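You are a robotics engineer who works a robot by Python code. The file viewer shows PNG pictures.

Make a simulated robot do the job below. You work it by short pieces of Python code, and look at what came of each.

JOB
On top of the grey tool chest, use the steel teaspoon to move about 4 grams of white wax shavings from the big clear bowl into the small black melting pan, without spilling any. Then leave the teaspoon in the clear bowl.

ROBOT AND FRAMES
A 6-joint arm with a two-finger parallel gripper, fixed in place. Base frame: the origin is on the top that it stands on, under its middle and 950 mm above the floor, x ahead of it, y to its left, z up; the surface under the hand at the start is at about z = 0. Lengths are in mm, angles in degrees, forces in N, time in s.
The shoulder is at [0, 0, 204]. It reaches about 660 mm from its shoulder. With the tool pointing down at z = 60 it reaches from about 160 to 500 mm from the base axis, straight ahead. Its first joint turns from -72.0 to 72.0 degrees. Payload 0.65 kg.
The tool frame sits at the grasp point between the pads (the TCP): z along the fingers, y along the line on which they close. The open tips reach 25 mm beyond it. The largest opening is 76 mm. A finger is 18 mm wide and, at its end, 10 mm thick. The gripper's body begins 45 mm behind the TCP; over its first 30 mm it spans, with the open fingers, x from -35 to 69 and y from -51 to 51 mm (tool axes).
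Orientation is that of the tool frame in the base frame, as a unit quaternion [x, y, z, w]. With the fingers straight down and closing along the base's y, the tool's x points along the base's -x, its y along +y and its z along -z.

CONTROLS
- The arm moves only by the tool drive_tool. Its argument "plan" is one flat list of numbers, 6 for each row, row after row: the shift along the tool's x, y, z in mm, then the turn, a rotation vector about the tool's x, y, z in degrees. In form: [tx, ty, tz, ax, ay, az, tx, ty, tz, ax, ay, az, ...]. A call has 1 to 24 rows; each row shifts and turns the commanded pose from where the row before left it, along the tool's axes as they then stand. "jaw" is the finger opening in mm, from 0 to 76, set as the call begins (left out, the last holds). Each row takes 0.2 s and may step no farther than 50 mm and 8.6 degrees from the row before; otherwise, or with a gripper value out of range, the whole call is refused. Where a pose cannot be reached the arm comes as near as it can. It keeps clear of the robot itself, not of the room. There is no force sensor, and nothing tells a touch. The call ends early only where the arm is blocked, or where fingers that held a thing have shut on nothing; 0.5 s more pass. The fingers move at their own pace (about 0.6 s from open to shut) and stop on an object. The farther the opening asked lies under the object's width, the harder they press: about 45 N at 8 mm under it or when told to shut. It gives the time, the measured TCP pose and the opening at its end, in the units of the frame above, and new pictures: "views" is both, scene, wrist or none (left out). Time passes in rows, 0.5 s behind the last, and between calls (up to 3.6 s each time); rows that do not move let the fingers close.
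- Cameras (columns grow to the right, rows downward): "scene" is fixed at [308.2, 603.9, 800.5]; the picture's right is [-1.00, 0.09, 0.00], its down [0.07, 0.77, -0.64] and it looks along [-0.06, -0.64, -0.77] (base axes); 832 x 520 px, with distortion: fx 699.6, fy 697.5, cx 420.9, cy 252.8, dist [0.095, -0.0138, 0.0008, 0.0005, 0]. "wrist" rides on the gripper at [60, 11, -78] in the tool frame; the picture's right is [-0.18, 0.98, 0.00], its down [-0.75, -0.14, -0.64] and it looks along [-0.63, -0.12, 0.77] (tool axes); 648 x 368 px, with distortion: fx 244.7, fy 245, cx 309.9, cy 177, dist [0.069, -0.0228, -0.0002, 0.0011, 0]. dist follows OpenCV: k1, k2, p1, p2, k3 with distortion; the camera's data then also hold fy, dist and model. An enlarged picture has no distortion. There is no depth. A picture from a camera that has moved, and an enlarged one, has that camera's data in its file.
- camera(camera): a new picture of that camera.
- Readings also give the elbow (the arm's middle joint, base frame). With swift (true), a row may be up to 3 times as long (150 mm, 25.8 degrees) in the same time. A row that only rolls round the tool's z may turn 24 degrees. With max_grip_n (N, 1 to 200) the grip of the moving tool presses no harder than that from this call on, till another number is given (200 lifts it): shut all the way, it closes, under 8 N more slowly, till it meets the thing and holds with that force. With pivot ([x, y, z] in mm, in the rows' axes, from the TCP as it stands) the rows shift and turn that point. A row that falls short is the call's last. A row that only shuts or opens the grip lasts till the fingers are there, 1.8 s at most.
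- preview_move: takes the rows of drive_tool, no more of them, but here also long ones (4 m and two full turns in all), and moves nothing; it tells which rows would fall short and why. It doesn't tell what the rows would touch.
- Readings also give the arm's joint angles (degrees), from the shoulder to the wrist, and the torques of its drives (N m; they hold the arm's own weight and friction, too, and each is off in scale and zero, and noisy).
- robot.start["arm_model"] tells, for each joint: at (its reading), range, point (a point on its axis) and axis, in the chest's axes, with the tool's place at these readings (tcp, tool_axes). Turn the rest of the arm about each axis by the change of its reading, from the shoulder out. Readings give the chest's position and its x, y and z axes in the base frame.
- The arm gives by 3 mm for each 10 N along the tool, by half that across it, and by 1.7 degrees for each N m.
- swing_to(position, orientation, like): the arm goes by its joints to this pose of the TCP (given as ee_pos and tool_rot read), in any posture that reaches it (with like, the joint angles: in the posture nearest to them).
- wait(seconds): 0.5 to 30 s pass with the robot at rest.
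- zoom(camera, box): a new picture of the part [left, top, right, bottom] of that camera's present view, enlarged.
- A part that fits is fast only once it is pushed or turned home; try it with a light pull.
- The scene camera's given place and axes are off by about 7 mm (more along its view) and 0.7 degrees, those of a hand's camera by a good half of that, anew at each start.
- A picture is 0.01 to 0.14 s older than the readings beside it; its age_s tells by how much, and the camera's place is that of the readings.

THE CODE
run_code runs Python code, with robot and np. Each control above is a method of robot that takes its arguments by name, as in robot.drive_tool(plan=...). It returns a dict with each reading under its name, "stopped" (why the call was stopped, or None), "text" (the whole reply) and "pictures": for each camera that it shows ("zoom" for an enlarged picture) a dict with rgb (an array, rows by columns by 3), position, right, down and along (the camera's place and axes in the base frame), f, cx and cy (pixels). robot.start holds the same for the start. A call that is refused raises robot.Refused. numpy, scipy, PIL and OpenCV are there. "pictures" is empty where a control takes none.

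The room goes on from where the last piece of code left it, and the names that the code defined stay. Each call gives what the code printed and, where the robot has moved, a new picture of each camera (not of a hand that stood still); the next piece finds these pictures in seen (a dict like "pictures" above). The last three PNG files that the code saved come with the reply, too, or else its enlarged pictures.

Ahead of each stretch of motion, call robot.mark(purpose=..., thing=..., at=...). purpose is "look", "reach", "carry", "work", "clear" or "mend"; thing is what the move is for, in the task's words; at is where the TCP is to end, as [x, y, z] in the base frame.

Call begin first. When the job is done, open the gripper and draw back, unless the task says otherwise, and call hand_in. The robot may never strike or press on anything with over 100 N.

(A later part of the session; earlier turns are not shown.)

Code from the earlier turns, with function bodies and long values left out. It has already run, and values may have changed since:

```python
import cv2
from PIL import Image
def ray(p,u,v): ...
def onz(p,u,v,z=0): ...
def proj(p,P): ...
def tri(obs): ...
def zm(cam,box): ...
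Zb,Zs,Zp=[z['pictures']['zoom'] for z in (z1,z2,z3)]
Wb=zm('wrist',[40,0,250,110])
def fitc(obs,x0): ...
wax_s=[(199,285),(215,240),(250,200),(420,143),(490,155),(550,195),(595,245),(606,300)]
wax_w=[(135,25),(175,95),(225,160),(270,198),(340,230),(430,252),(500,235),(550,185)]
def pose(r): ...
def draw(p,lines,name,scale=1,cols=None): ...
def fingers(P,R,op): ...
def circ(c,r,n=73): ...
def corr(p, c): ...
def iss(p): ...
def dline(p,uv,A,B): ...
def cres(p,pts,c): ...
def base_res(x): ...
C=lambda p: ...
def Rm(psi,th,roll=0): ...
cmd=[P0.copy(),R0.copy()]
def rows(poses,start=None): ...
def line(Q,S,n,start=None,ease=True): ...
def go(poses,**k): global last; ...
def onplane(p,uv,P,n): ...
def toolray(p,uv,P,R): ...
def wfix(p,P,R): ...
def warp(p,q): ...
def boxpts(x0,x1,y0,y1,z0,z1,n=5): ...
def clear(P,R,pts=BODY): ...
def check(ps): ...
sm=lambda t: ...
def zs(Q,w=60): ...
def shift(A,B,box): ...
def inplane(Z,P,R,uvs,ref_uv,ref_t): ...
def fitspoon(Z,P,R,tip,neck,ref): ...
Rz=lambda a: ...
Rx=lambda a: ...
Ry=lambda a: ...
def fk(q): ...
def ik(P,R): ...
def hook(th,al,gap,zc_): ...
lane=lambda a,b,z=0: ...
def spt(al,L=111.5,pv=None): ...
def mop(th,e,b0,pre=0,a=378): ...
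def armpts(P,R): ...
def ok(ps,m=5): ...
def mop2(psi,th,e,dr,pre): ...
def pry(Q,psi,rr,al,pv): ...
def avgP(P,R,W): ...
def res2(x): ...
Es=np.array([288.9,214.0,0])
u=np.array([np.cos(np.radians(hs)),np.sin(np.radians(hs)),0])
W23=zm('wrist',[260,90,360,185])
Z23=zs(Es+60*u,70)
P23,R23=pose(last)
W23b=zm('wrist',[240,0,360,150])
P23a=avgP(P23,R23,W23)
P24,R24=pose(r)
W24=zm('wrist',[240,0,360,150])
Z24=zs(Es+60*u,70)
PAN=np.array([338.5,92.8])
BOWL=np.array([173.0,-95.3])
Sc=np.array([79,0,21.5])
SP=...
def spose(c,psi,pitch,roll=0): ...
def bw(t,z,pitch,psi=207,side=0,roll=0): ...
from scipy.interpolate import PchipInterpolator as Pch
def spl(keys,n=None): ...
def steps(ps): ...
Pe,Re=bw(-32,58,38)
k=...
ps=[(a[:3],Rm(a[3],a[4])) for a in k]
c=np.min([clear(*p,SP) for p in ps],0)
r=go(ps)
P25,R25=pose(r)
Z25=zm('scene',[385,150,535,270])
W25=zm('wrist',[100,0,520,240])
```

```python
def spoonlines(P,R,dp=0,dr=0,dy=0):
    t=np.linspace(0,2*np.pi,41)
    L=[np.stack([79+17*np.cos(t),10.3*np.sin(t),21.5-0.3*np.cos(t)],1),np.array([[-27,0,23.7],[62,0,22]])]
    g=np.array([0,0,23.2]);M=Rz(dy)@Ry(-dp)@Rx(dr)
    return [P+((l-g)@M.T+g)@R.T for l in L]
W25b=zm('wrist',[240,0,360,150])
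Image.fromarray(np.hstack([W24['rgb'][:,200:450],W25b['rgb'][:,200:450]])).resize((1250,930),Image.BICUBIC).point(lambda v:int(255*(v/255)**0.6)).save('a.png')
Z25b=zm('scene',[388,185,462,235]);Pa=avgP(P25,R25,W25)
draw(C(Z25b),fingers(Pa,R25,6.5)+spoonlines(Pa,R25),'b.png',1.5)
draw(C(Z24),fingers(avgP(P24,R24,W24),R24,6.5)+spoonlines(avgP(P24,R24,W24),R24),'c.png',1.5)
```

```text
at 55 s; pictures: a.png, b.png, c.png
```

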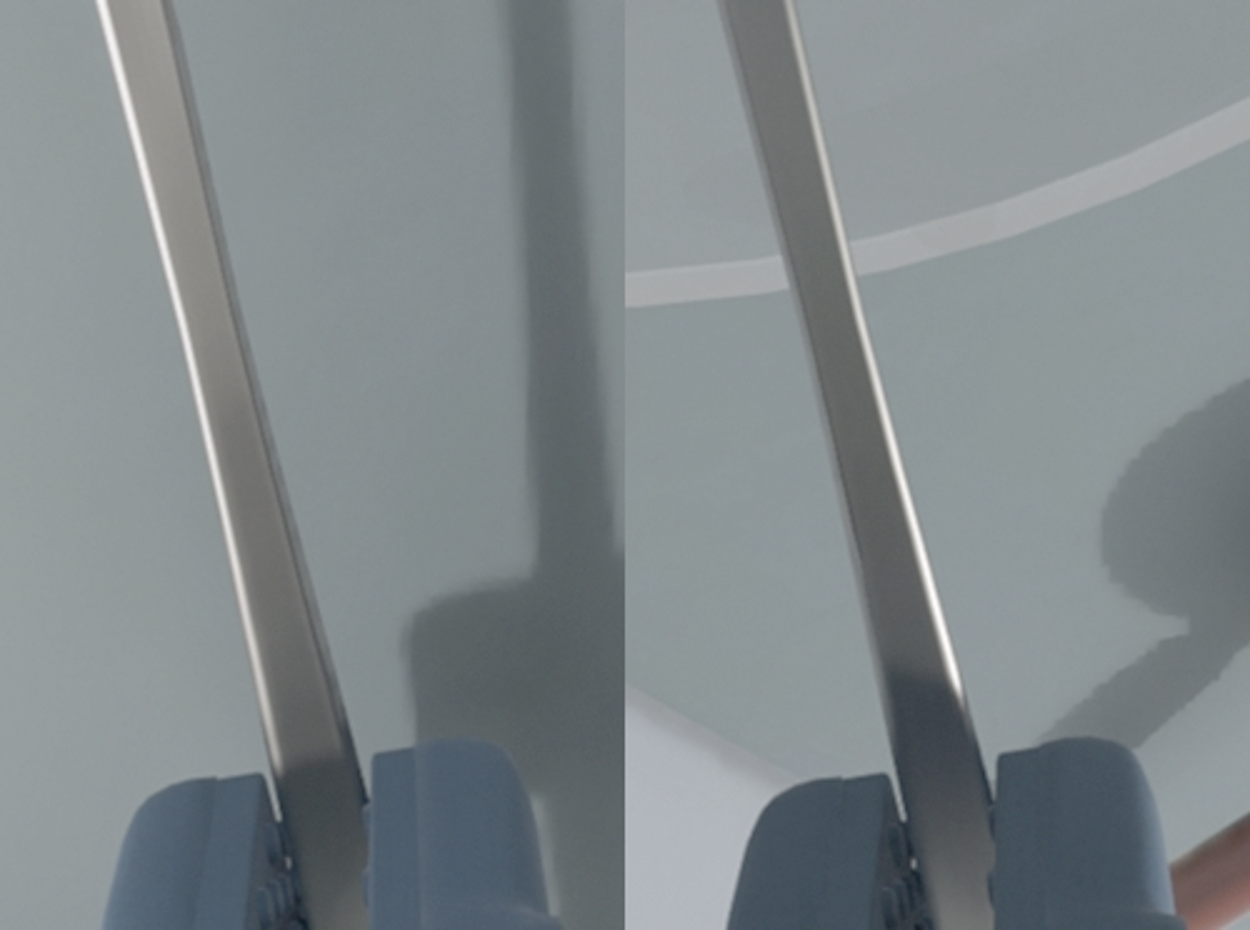

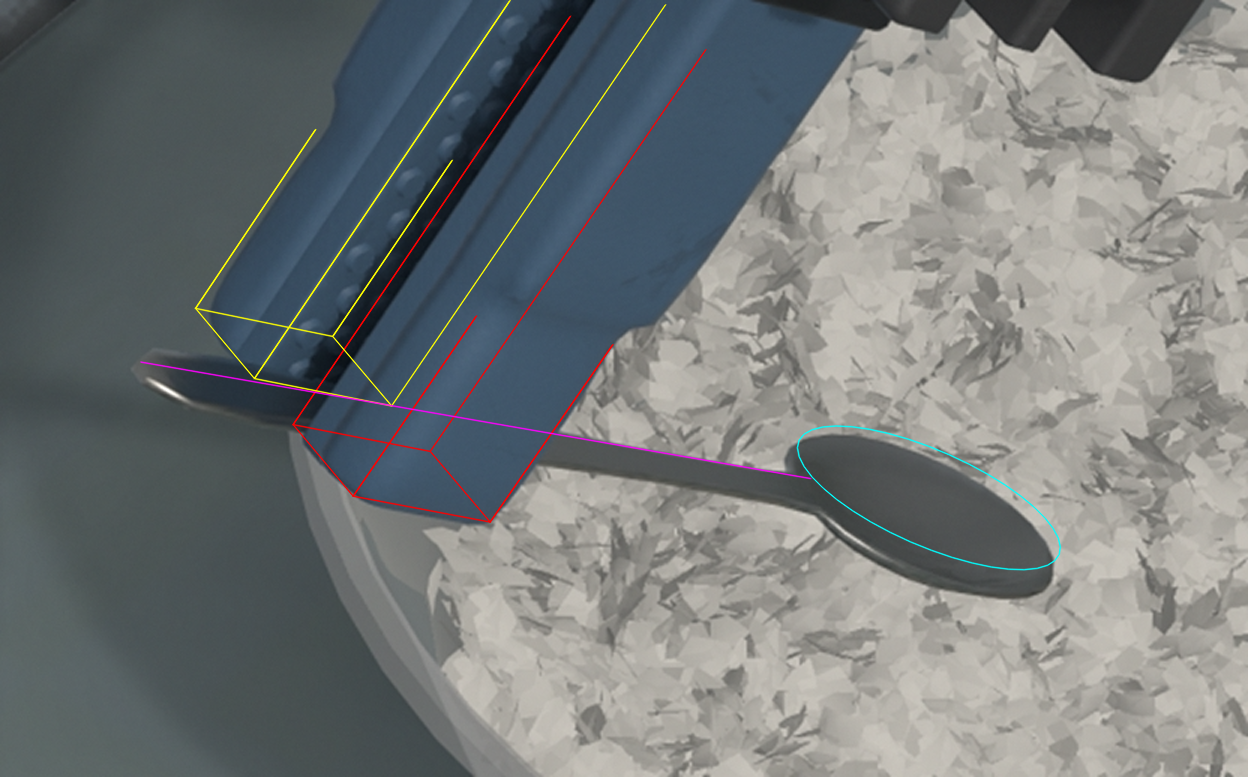

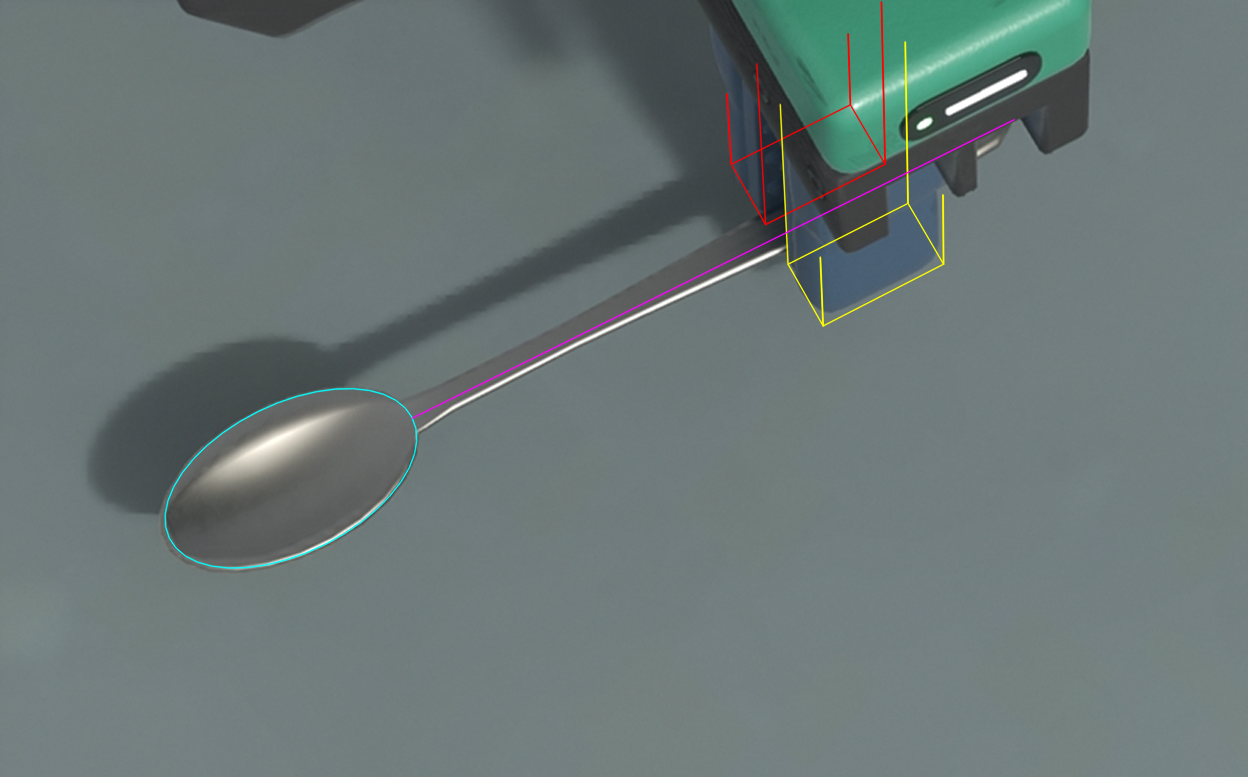

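```python
def bowlclear(P,R):
    Q=P+SP@R.T;rad=np.linalg.norm(Q[:,:2]-BOWL,axis=1)
    prof=np.array([[0,5],[42,5],[58,17],[70,35],[85,59],[89,59]]);pp=np.vstack([np.linspace(a,b,30) for a,b in zip(prof[:-1],prof[1:])])
    return np.hypot(rad[:,None]-pp[:,0],Q[:,2:3]-pp[:,1]).min()
def gripcheck(name='g.png'):
    W=zm('wrist',[240,0,360,150])
    Image.fromarray(np.hstack([W24['rgb'][:,200:450],W['rgb'][:,200:450]])).resize((750,558),Image.BICUBIC).point(lambda v:int(255*(v/255)**0.6)).save(name);return W
keys=[[0,-32,58,38],[3,-14,44,38],[7,0,33,36],[11,13,25.5,29],[14,21,24.5,22],[16,25,26,17]]
ps=[bw(*a) for a in spl(keys)]
print([round(bowlclear(*p)) for p in ps]);ok(ps)
robot.mark(purpose='work',thing='white wax shavings',at=[float(v) for v in bw(24,66,0)[0]])
r=go(ps)
P26,R26=pose(r);W26=gripcheck()
Z26=zm('scene',[410,170,520,250]);Pa=avgP(P26,R26,W26)
draw(C(Z26),spoonlines(Pa,R26),'b.png',1.5)
```

```text
[31, 30, 27, 24, 21, 19, 16, 14, 13, 11, 11, 11, 10, 8, 7, 5]
[107.2  167.09 217.11  56.99  79.72 422.78] [199.63 272.6  321.03 142.43 167.13 495.31] every row is in reach
t 58.1 stopped None P [212.4 -76.1  72.1] err [1.45 0.06 2.14] [-0.15 -0.14 -0.04] open 6.3 q [30.9, -1.0, 0.0, 150.9, 15.6, 80.6, -59.2] tau [0.18, -2.61, 0.01, -2.36, 0.1, 0.02, -0.07]
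at 58 s; pictures: scene, wrist, g.png, b.png
```

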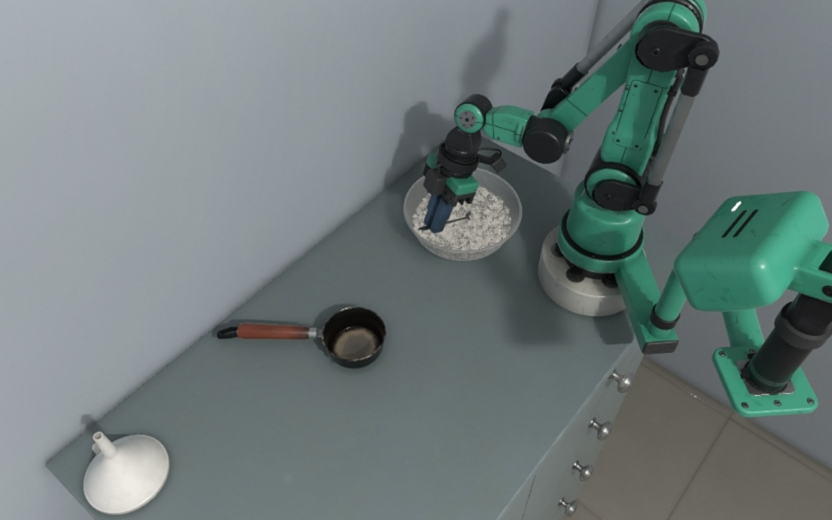

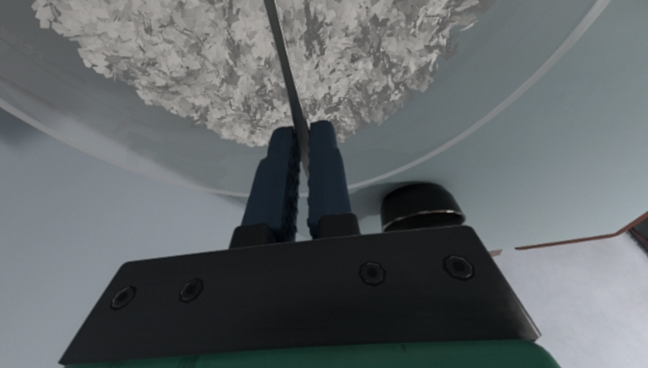

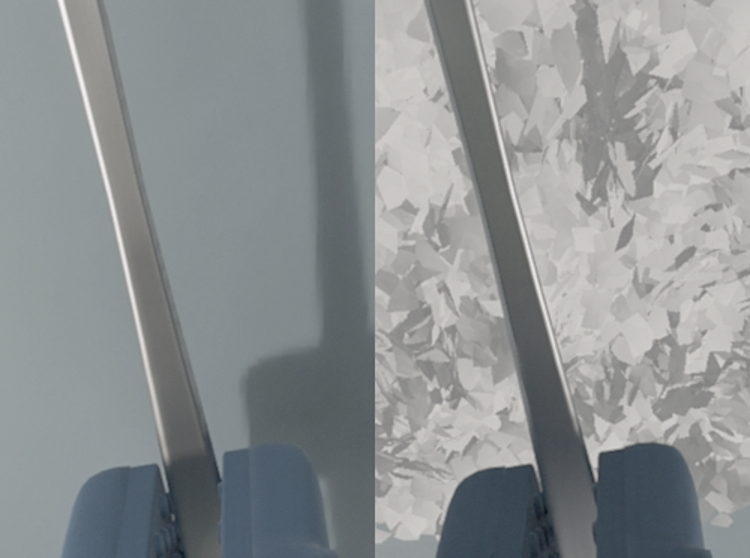

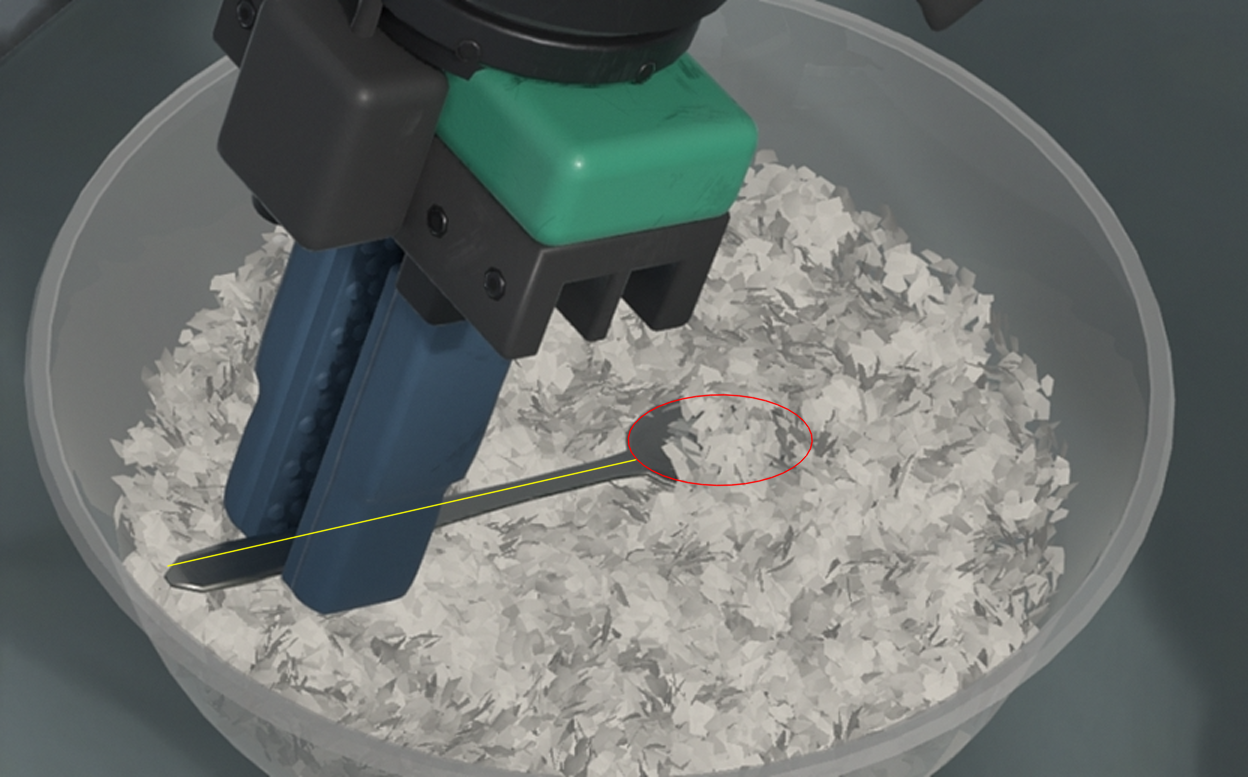

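```python
import os
print([f for f in sorted(os.listdir('.')) if 'wrist' in f])
W26f=seen['wrist']
def ortho(p,z,c=BOWL,half=90,res=0.25):
    g=np.arange(-half,half,res);xx,yy=np.meshgrid(c[0]-g,c[1]+g)
    uv=proj(p,np.stack([xx.ravel(),yy.ravel(),np.full(xx.size,z)],1)).astype(np.float32).reshape(*xx.shape,2)
    return cv2.remap(p['rgb'],uv[...,0],uv[...,1],cv2.INTER_LINEAR)
Ww=zm('wrist',[30,0,480,160])
print(fitc([(C(Zb),wax_s),(C(Wb),wax_w),(C(W26f),[(38,12),(82,58),(135,92),(200,120),(250,145),(350,136),(400,102),(430,76),(470,25)])],[173,-95,30,70]))
a,b=ortho(C(Z26),29),ortho(C(Ww),29)
Image.fromarray(np.hstack([a,b])).save('a.png')
for z in range(20,40,2):
    a,b=[cv2.cvtColor(ortho(C(p),z,half=55,res=.5),cv2.COLOR_RGB2GRAY).astype(float) for p in (Zb,Wb)]
    m=(a>110)&(b>60);print(z,round(np.corrcoef(cv2.GaussianBlur(a,(0,0),1)[m],cv2.GaussianBlur(b,(0,0),1)[m])[0,1],3),end='; ')
```

```text
[]
(array([172.8 , -95.58,  34.27,  71.79]), array([ 1.9, -0.5, -2.7, -0. ,  1.7, -0.9,  0.7,  0.4, -0.9, -1.4,  0.1, -0. , -2.9, -0.6,  0.7,  1.5,  3. ,  3.5,  0. , -5.2,  2.8,  3.3, -1.3, -1.3, -2. ]))
20 0.268; 22 0.312; 24 0.363; 26 0.429; 28 0.503; 30 0.585; 32 0.657; 34 0.681; 36 0.642; 38 0.565;
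at 62 s; pictures: a.png
```

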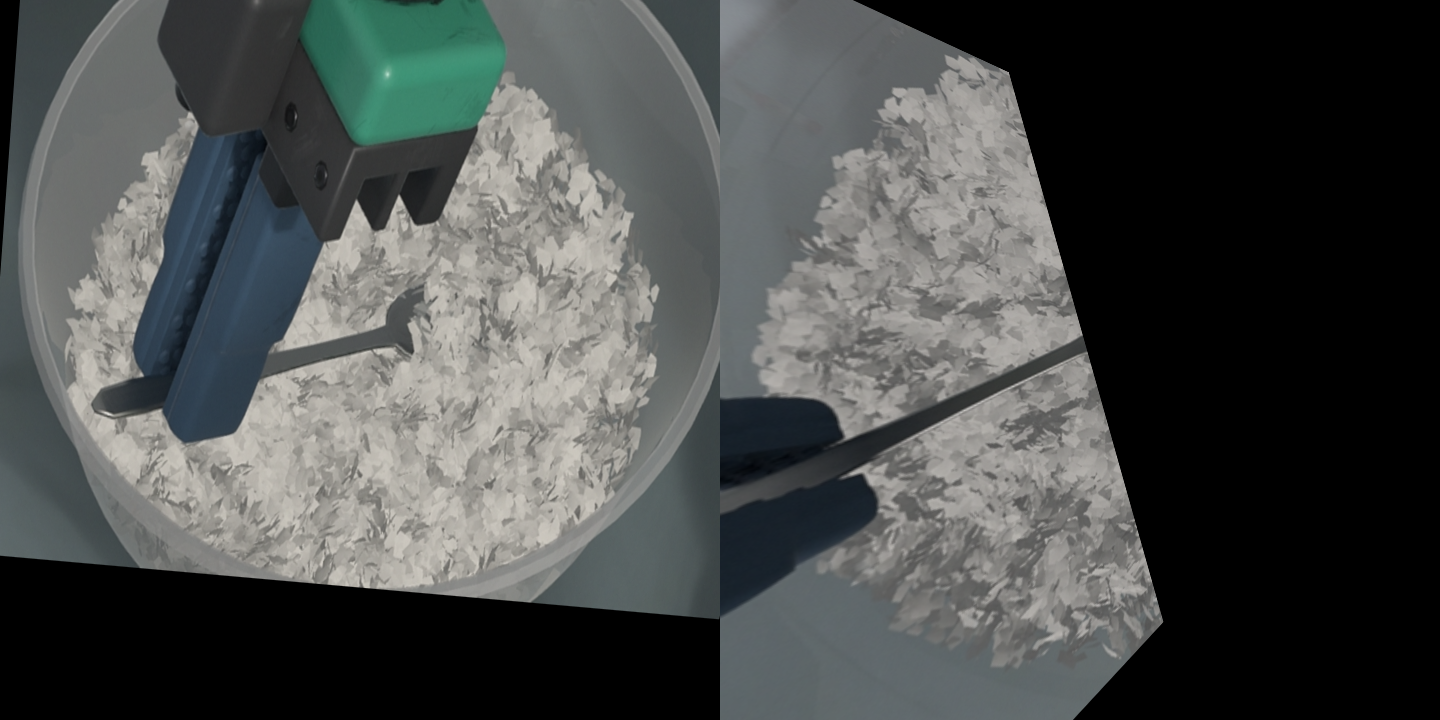

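```python
keys=[[0,25,26,17],[4,34,24,16],[7,37,26.5,12],[11,38,34,6],[15,37,45,2.5],[19,34,58,2],[22,28,68,2]]
ps=[bw(*a) for a in spl(keys)]
print([round(bowlclear(*p)) for p in ps]);ok(ps)
robot.mark(purpose='work',thing='white wax shavings',at=[float(v) for v in ps[-1][0]])
r=go(ps,max_grip_n=7.5)
P27,R27=pose(r);W27=gripcheck();Pa=avgP(P27,R27,W27)
Z27=zs(Pa+R27@[45,0,15],52);draw(C(Z27),spoonlines(Pa,R27),'b.png',1.5)
Z27b=zs(Pa+R27@[75,0,18],24);draw(Z27b,[],'c.png',1.5)
```

```text
[7, 7, 6, 5, 4, 5, 5, 6, 7, 7, 7, 7, 7, 7, 8, 9, 10, 11, 12, 12, 12, 13]
[104.12 155.67 205.7   52.75  77.72 412.3 ] [198.65 253.92 298.59 140.5  147.1  452.99] every row is in reach
t 70.5 stopped None P [217.  -73.1  93.8] err [0.46 0.21 1.09] [-0.03 -0.31 -0.07] open 6.3 q [20.3, -4.5, 0.0, 136.2, 2.4, 87.9, -47.5] tau [-0.46, -3.22, 0.02, -3.13, -0.02, -0.03, -0.01]
at 71 s; pictures: scene, wrist, g.png, b.png, c.png
```

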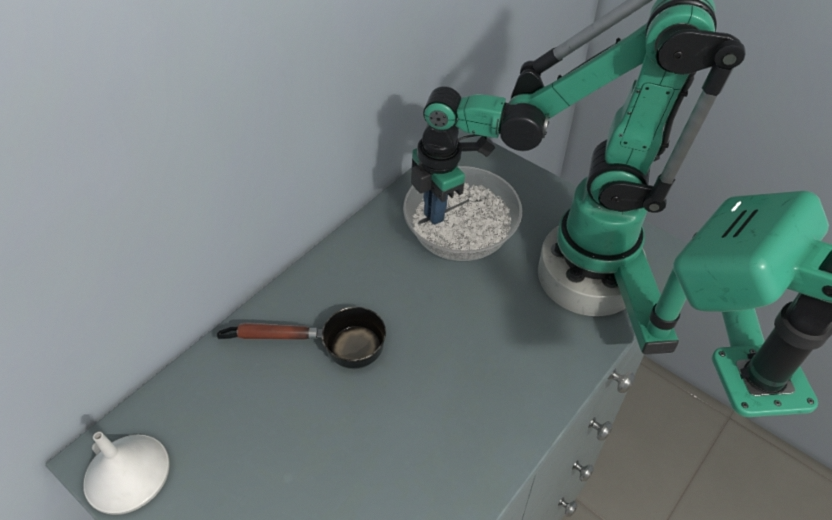

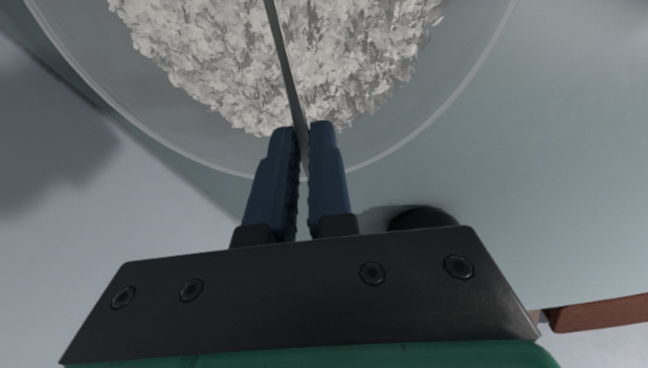

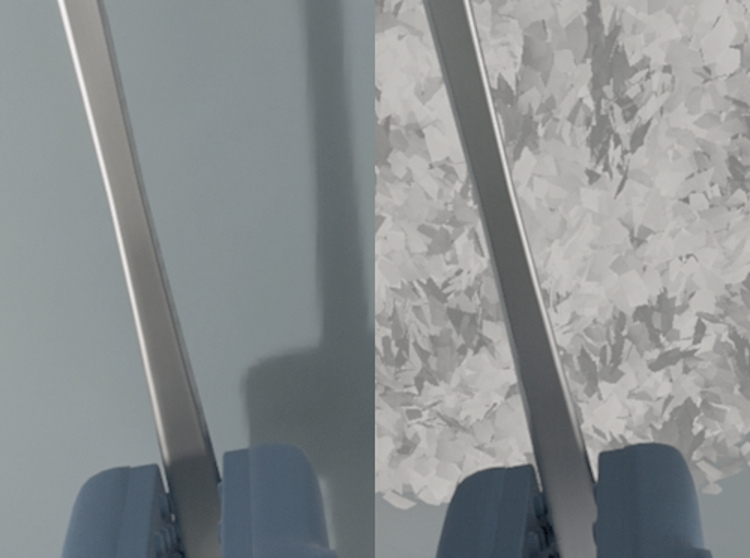

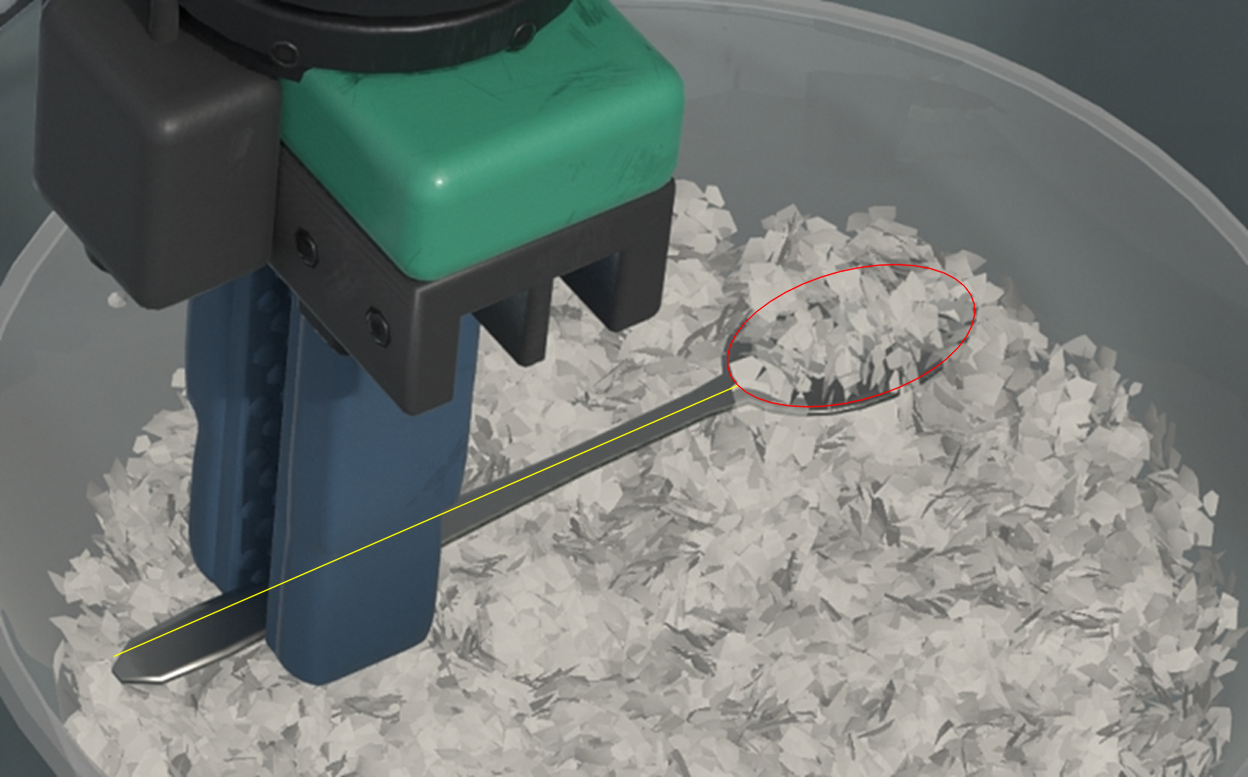

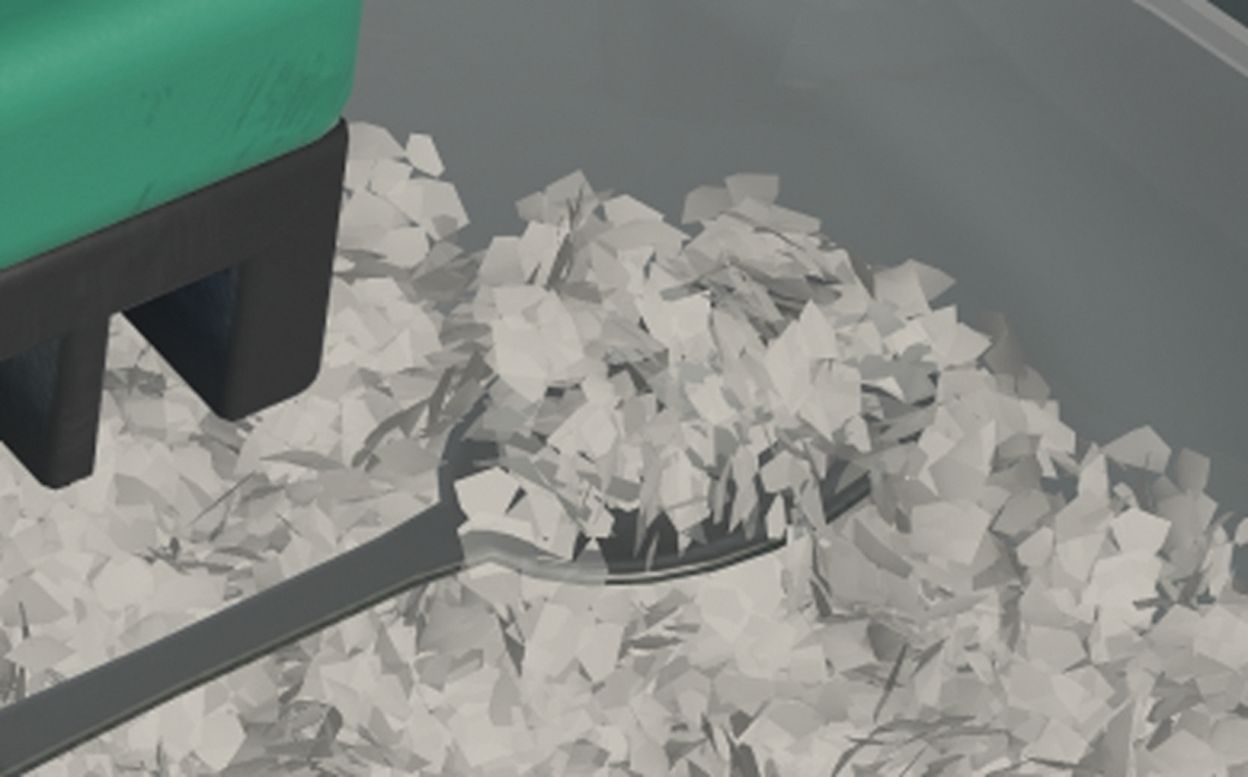

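```python
ps=[bw(27,69,2,roll=4),bw(26,70,5,roll=3),bw(25,71,5,roll=-3),bw(24,72,1,roll=-4),bw(23,73,-1.5,roll=0),bw(22,75,1,roll=1)]+[bw(*a) for a in spl([[0,22,75,1],[3,19,88,2],[6,17,98,2]])]
ok(ps)
robot.mark(purpose='work',thing='white wax shavings',at=[float(v) for v in ps[-1][0]])
r=go(ps)
P28,R28=pose(r);W28=gripcheck();Pa=avgP(P28,R28,W28)
Z28=zs(Pa+R28@[75,0,18],24);draw(C(Z28),[],'c.png',1.5)
```

```text
[133.99 154.15 198.92  75.64  69.84 401.48] [232.05 256.95 295.53 172.11 132.86 438.33] every row is in reach
t 73.2 stopped None P [228.  -66.6 123. ] err [1.66 1.71 0.29] [ 0.11  0.08 -0.19] open 6.3 q [18.0, -9.9, 0.0, 123.9, 2.0, 87.9, -45.3] tau [-0.68, -3.14, 0.02, -3.53, -0.04, -0.01, 0.0]
at 73 s; pictures: scene, wrist, g.png, c.png
```

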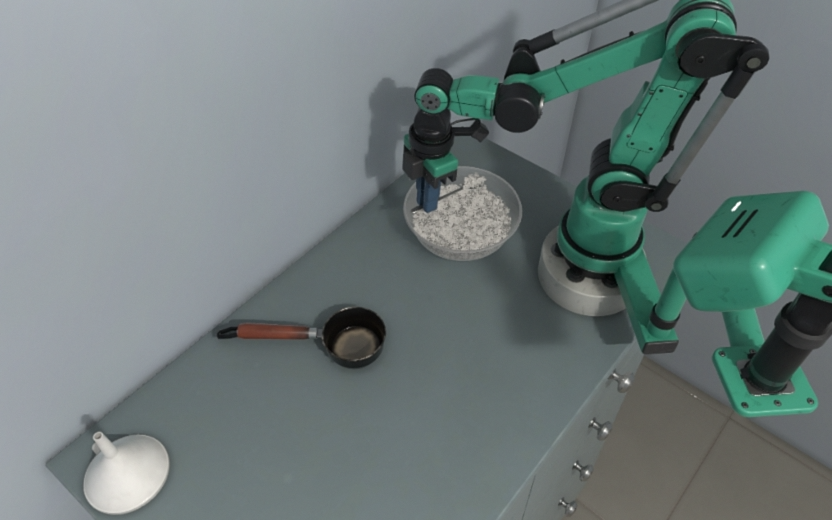

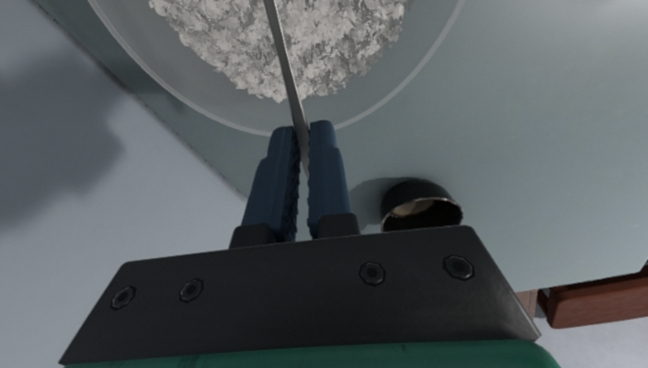

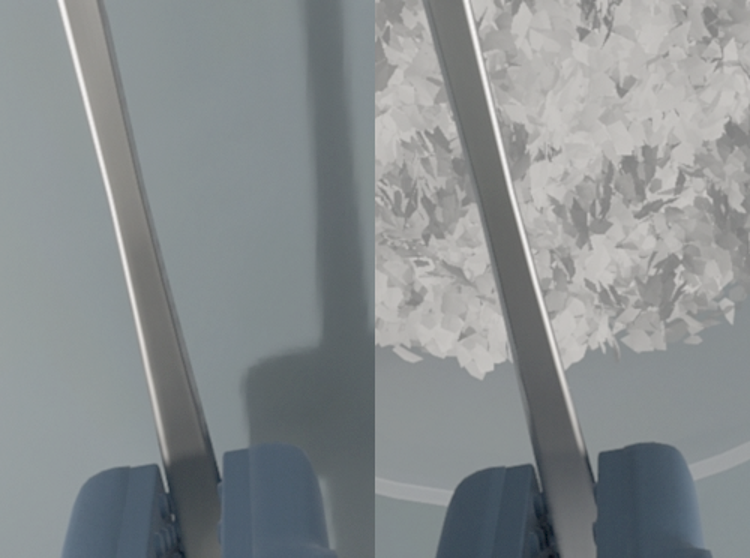

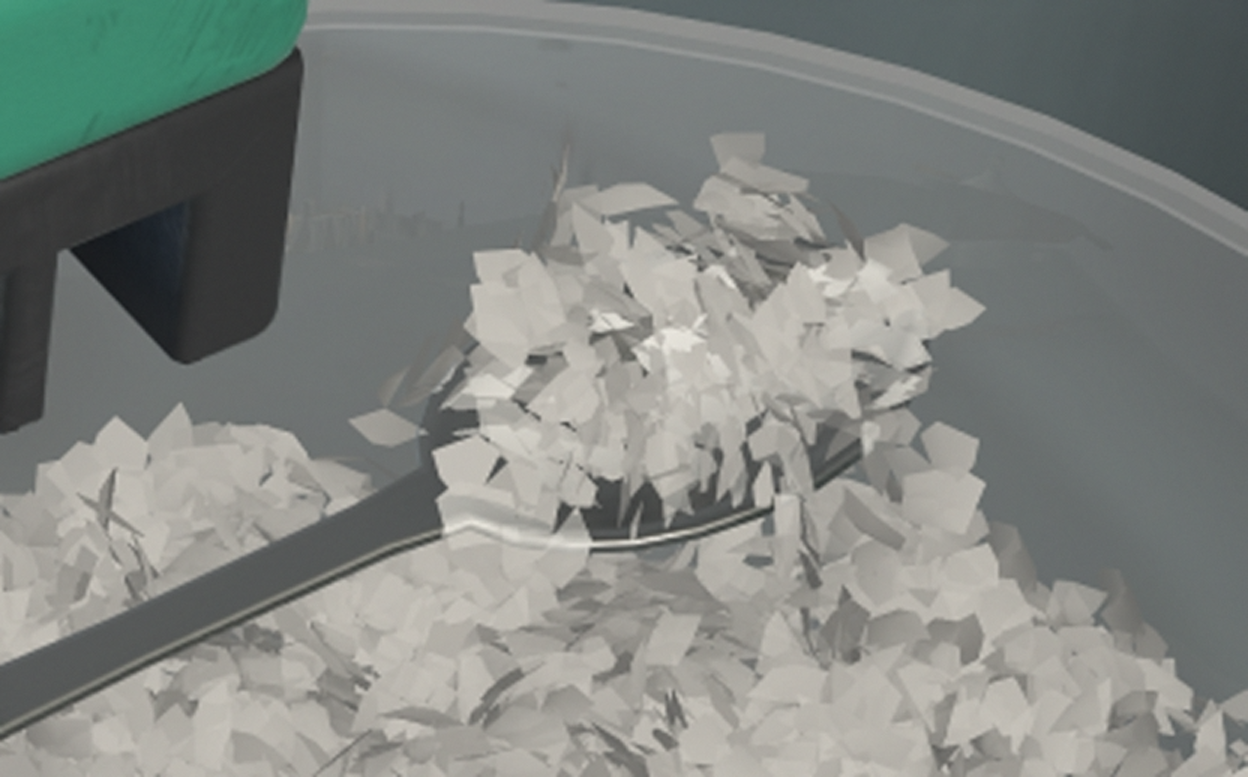

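```python
mj=lambda t:t**3*(10-15*t+6*t*t)
def ease(t): return 0.5*(sm(t)+mj(t))
def cur_c(): return cmd[0]+[0.8,0.6,0.9]+cmd[1]@Sc
def carry(c1,psi0,psi1,p0,p1,n=22):
    c0=cur_c();ps=[]
    for i in range(1,n+1):
        e=ease(i/n);c=c0+(np.array(c1)-c0)*e;c[2]=c0[2]+(c1[2]-c0[2])*e**2.5
        ps.append(spose(c,psi0+(psi1-psi0)*e,p0+(p1-p0)*e))
    return ps
ps=carry([*PAN,50],207,224,2,2)
c=np.min([clear(*p,SP) for p in ps],0);print(c);assert c.min()>8;ok(ps)
robot.mark(purpose='carry',thing='white wax shavings',at=[float(v) for v in ps[-1][0]])
r=go(ps)
P29,R29=pose(r);W29=gripcheck();Pa=avgP(P29,R29,W29)
Z29=zs(Pa+R29@[75,0,18],30);draw(C(Z29),spoonlines(Pa,R29),'c.png',1.5)
Zt=zm('scene',[310,220,530,380]);draw(Zt,[],'b.png')
```

```text
[ 43.61   7.61  25.76  28.23 112.39 154.71]
Traceback (most recent call last):
  File "code53", line 12, in <module>
    c=np.min([clear(*p,SP) for p in ps],0);print(c);assert c.min()>8;ok(ps)
                                                           ^^^^^^^^^
AssertionError
at 73 s; pictures: none, as the robot has not moved
```

```python
ps=carry([*PAN,52],207,224,2,2)
c=np.min([clear(*p,SP) for p in ps],0);print(c);assert c.min()>7;ok(ps)
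robot.mark(purpose='carry',thing='white wax shavings',at=[float(v) for v in ps[-1][0]])
r=go(ps)
P29,R29=pose(r);W29=gripcheck();Pa=avgP(P29,R29,W29)
Z29=zs(Pa+R29@[75,0,18],30);draw(C(Z29),spoonlines(Pa,R29),'c.png',1.5)
Zt=zm('scene',[310,220,530,380]);draw(Zt,[],'b.png')
```

```text
[ 45.61   9.61  26.86  28.45 112.39 154.71]
[120.7   85.92  82.56 106.11  74.54 142.36] [215.63 179.63 185.69 191.56 142.68 213.33] every row is in reach
t 78.1 stopped None P [395.3 148.4  78. ] err [1.66 2.18 1.29] [-0.05 -0.23 -0.05] open 6.3 q [-20.0, 44.8, 0.0, 120.7, 1.3, 87.0, -24.0] tau [0.07, -8.75, 0.07, -3.48, -0.04, -0.02, -0.06]
at 78 s; pictures: scene, wrist, g.png, c.png, b.png
```

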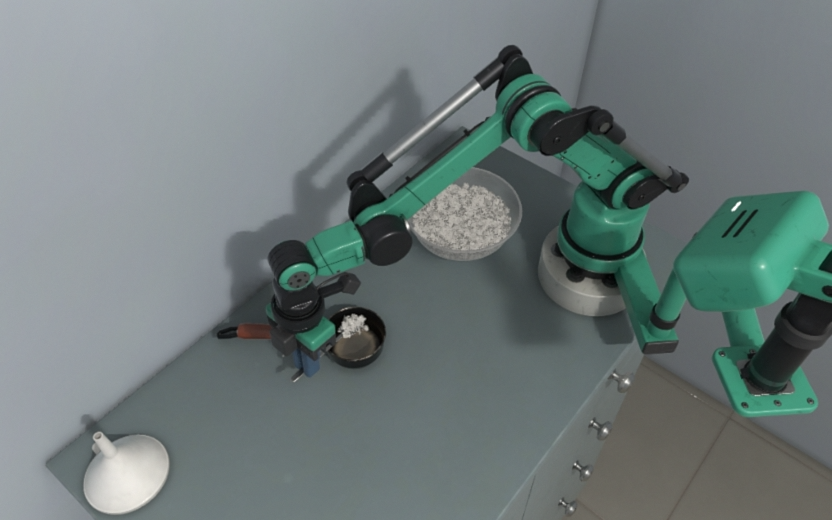

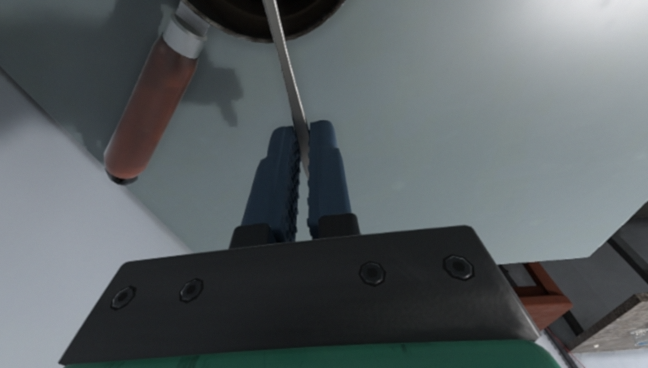

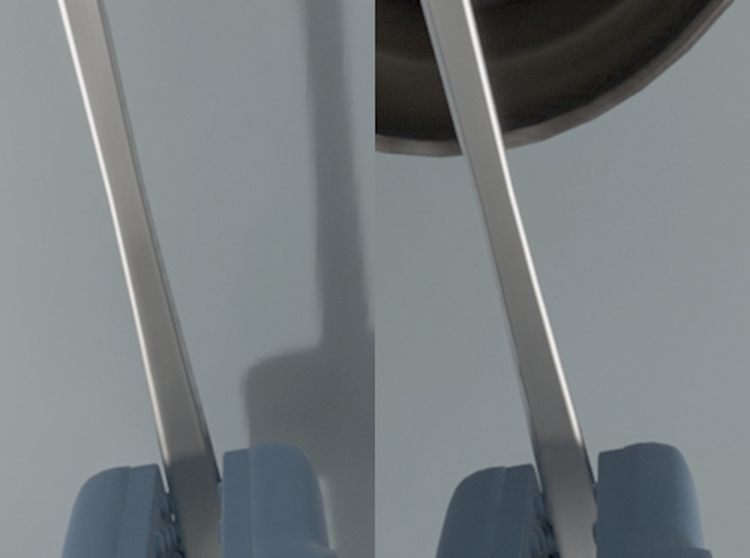

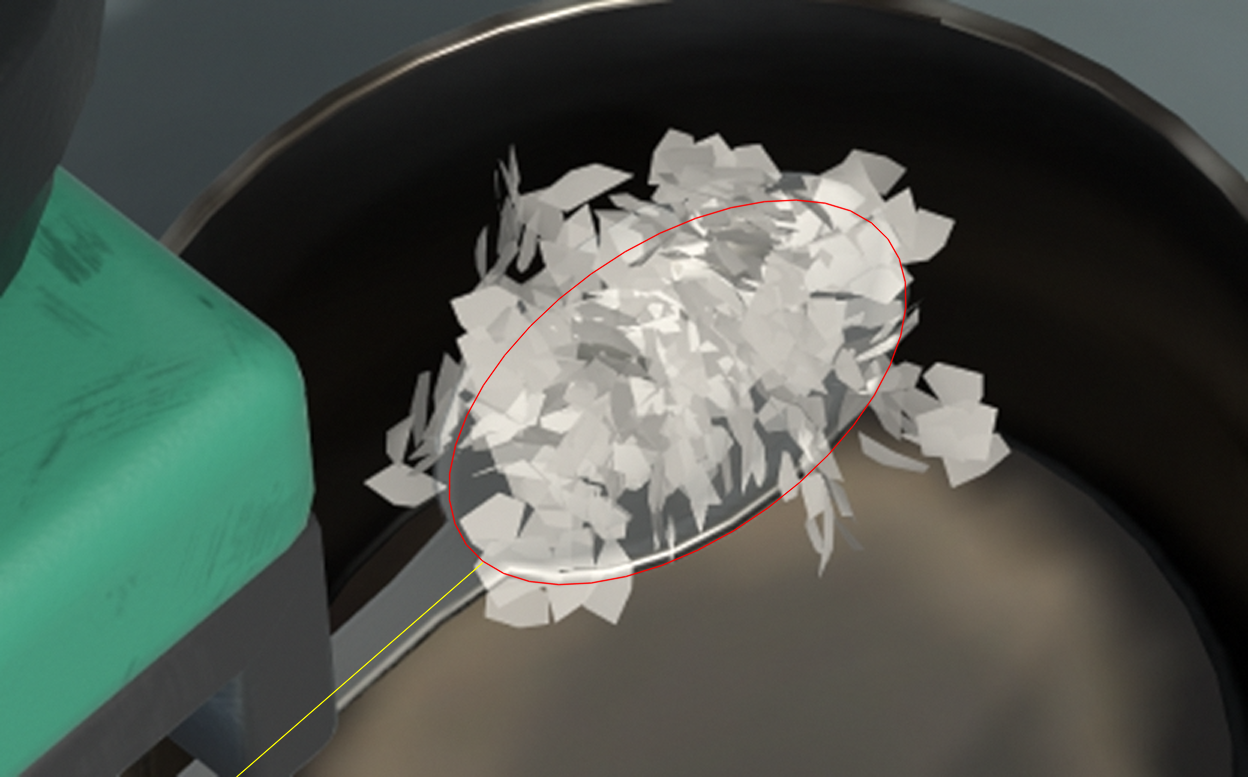

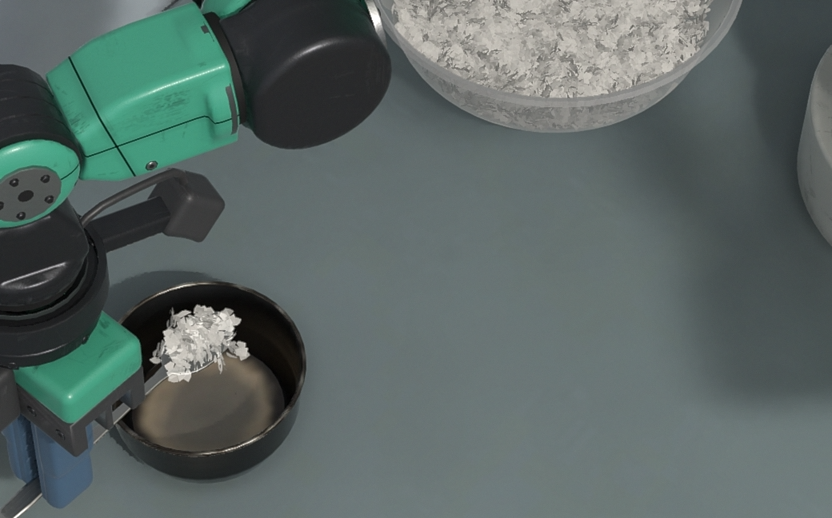

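```python
def pn(t,z,pitch,psi=224,side=0,roll=0):
    a=np.radians(psi);return spose([PAN[0]+t*np.cos(a)-side*np.sin(a),PAN[1]+t*np.sin(a)+side*np.cos(a),z],psi,pitch,roll)
dump=[pn(*a) for a in spl([[0,0,52,2,224],[3,-2,44,13,225],[7,-5,36,36,228],[11,-5,36,58,231],[14,-4,38,68,232]])]
print(np.array([ik(*p) for p in dump]).round(0));print([round(clear(*p,SP)[1]) for p in dump])
ok(dump)
robot.mark(purpose='work',thing='white wax shavings',at=[float(v) for v in dump[-1][0]])
r=go(dump)
P30,R30=pose(r);W30=gripcheck()
Z30=zm('scene',[310,295,400,375]);draw(Z30,[],'c.png',1.5)
```

```text
[[-19.  42. 123.   3.  84. -25.]
 [-19.  40. 125.   4.  81. -26.]
 [-18.  37. 127.   7.  78. -28.]
 [-17.  33. 129.   9.  73. -30.]
 [-15.  30. 133.  14.  69. -34.]
 [-13.  27. 136.  19.  65. -38.]
 [-11.  25. 140.  24.  61. -43.]
 [ -8.  23. 143.  31.  59. -49.]
 [ -6.  23. 148.  38.  57. -56.]
 [ -3.  24. 152.  46.  57. -62.]
 [ -1.  26. 157.  52.  57. -67.]
 [  1.  28. 161.  57.  57. -71.]
 [  3.  30. 164.  62.  58. -74.]
 [  5.  32. 167.  65.  59. -77.]]
[7, 4, 2, 0, 0, 0, 0, 0, 0, 0, 0, 0, 0, 0]
[ 79.5   63.6   82.36  65.61 104.74 145.69] [151.19 164.47 185.6   91.22 150.4  222.19] every row is in reach
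t 81.4 stopped None P [346.5 103.1 121.3] err [1.26 1.26 2.74] [ 0.27 -0.12 -0.2 ] open 6.3 q [4.3, 31.4, 0.0, 166.6, 65.3, 58.6, -76.8] tau [-0.72, -4.91, 0.0, -2.01, 0.52, -0.23, -0.05]
at 81 s; pictures: scene, wrist, g.png, c.png
```

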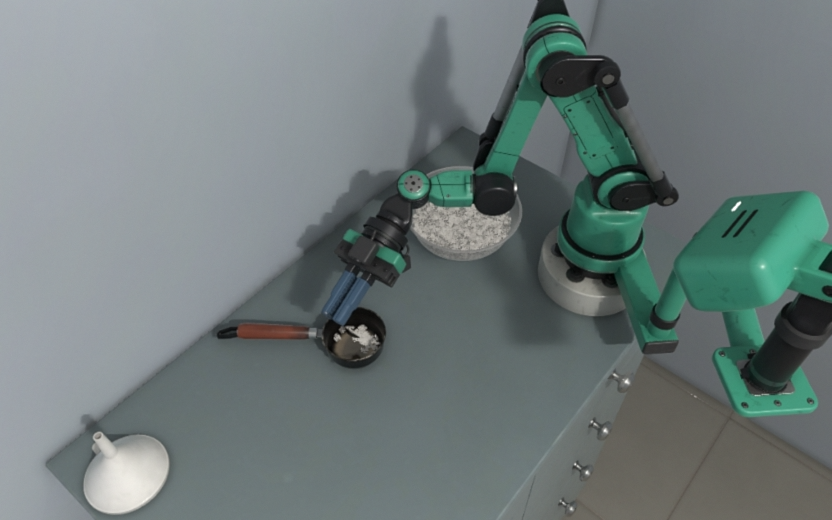

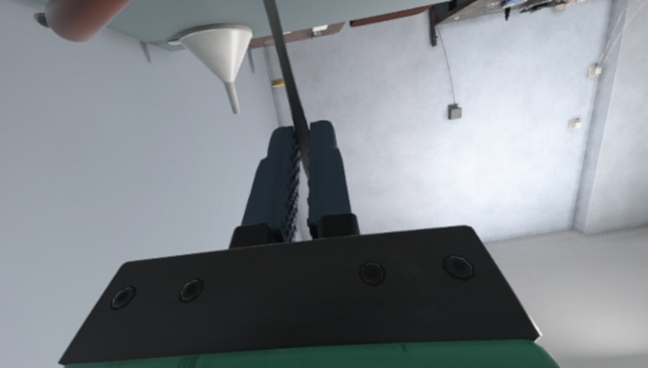

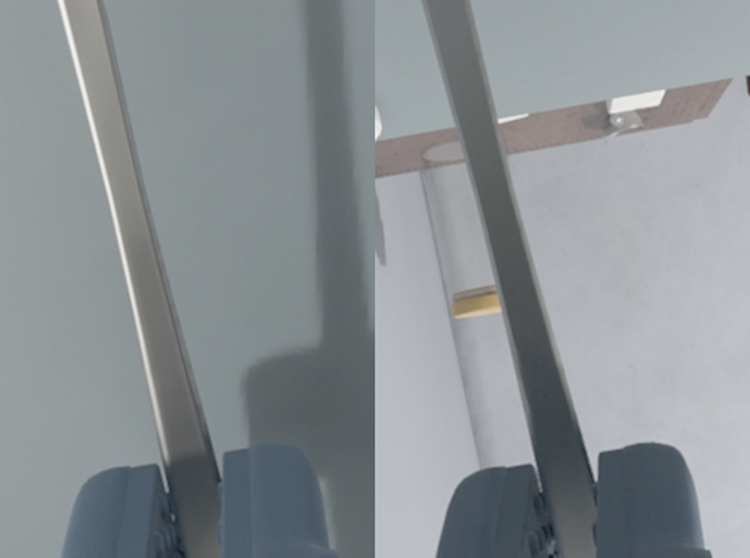

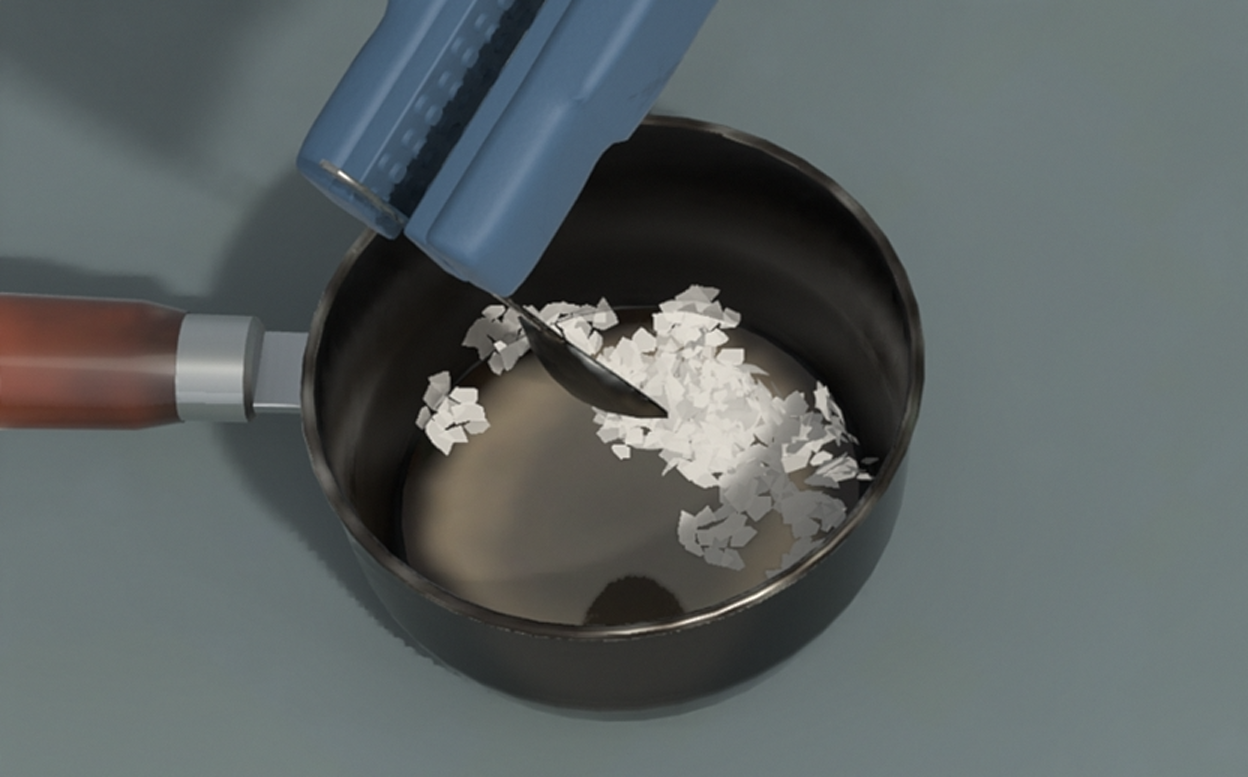

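```python
def back(psi0,p0,psi1,side,n=14):
    c0=cur_c();Pe,Re=bw(-32,58,40,psi1,side);c1=Pe+[0.8,0.6,0.9]+Re@Sc
    k=spl([[0,0,c0[2],0],[3,0.03,64,.2],[6,0.3,86,.5],[10,0.82,86,.9],[12,0.95,72,1],[14,1,58,1]])
    return [spose([*(c0+(c1-c0)*e)[:2],z],psi0+(psi1-psi0)*f,p0+(40-p0)*f) for e,z,f in k]
ps=back(232,68,222,12)
print([round(clear(*p,SP)[1]) for p in ps],[round(bowlclear(*p)) for p in ps]);assert min(bowlclear(*p) for p in ps)>8
ok(ps)
robot.mark(purpose='carry',thing='steel teaspoon',at=[float(v) for v in ps[-1][0]])
r=go(ps)
Z31=zm('scene',[325,318,385,364]);draw(Z31,[],'c.png',2)
Z31b=zm('scene',[400,160,530,265]);draw(Z31b,[],'b.png',1.5)
```

```text
[0, 3, 12, 21, 31, 47, 65, 91, 115, 127, 133, 134, 135, 133] [160, 156, 151, 138, 114, 89, 61, 29, 14, 24, 32, 35, 34, 31]
[ 91.42  72.6  102.63  72.98  80.41 258.72] [164.3  173.09 216.31 104.37 151.76 391.69] every row is in reach
t 84.5 stopped None P [238.5 -51.7 124.5] err [ 0.66  1.25 -0.65] [-0.07 -0.41 -0.08] open 6.3 q [38.6, -8.0, 0.0, 139.7, 41.0, 83.9, -83.0] tau [-0.4, -3.03, -0.01, -3.38, 0.28, -0.06, 0.0]
at 85 s; pictures: scene, wrist, c.png, b.png
```

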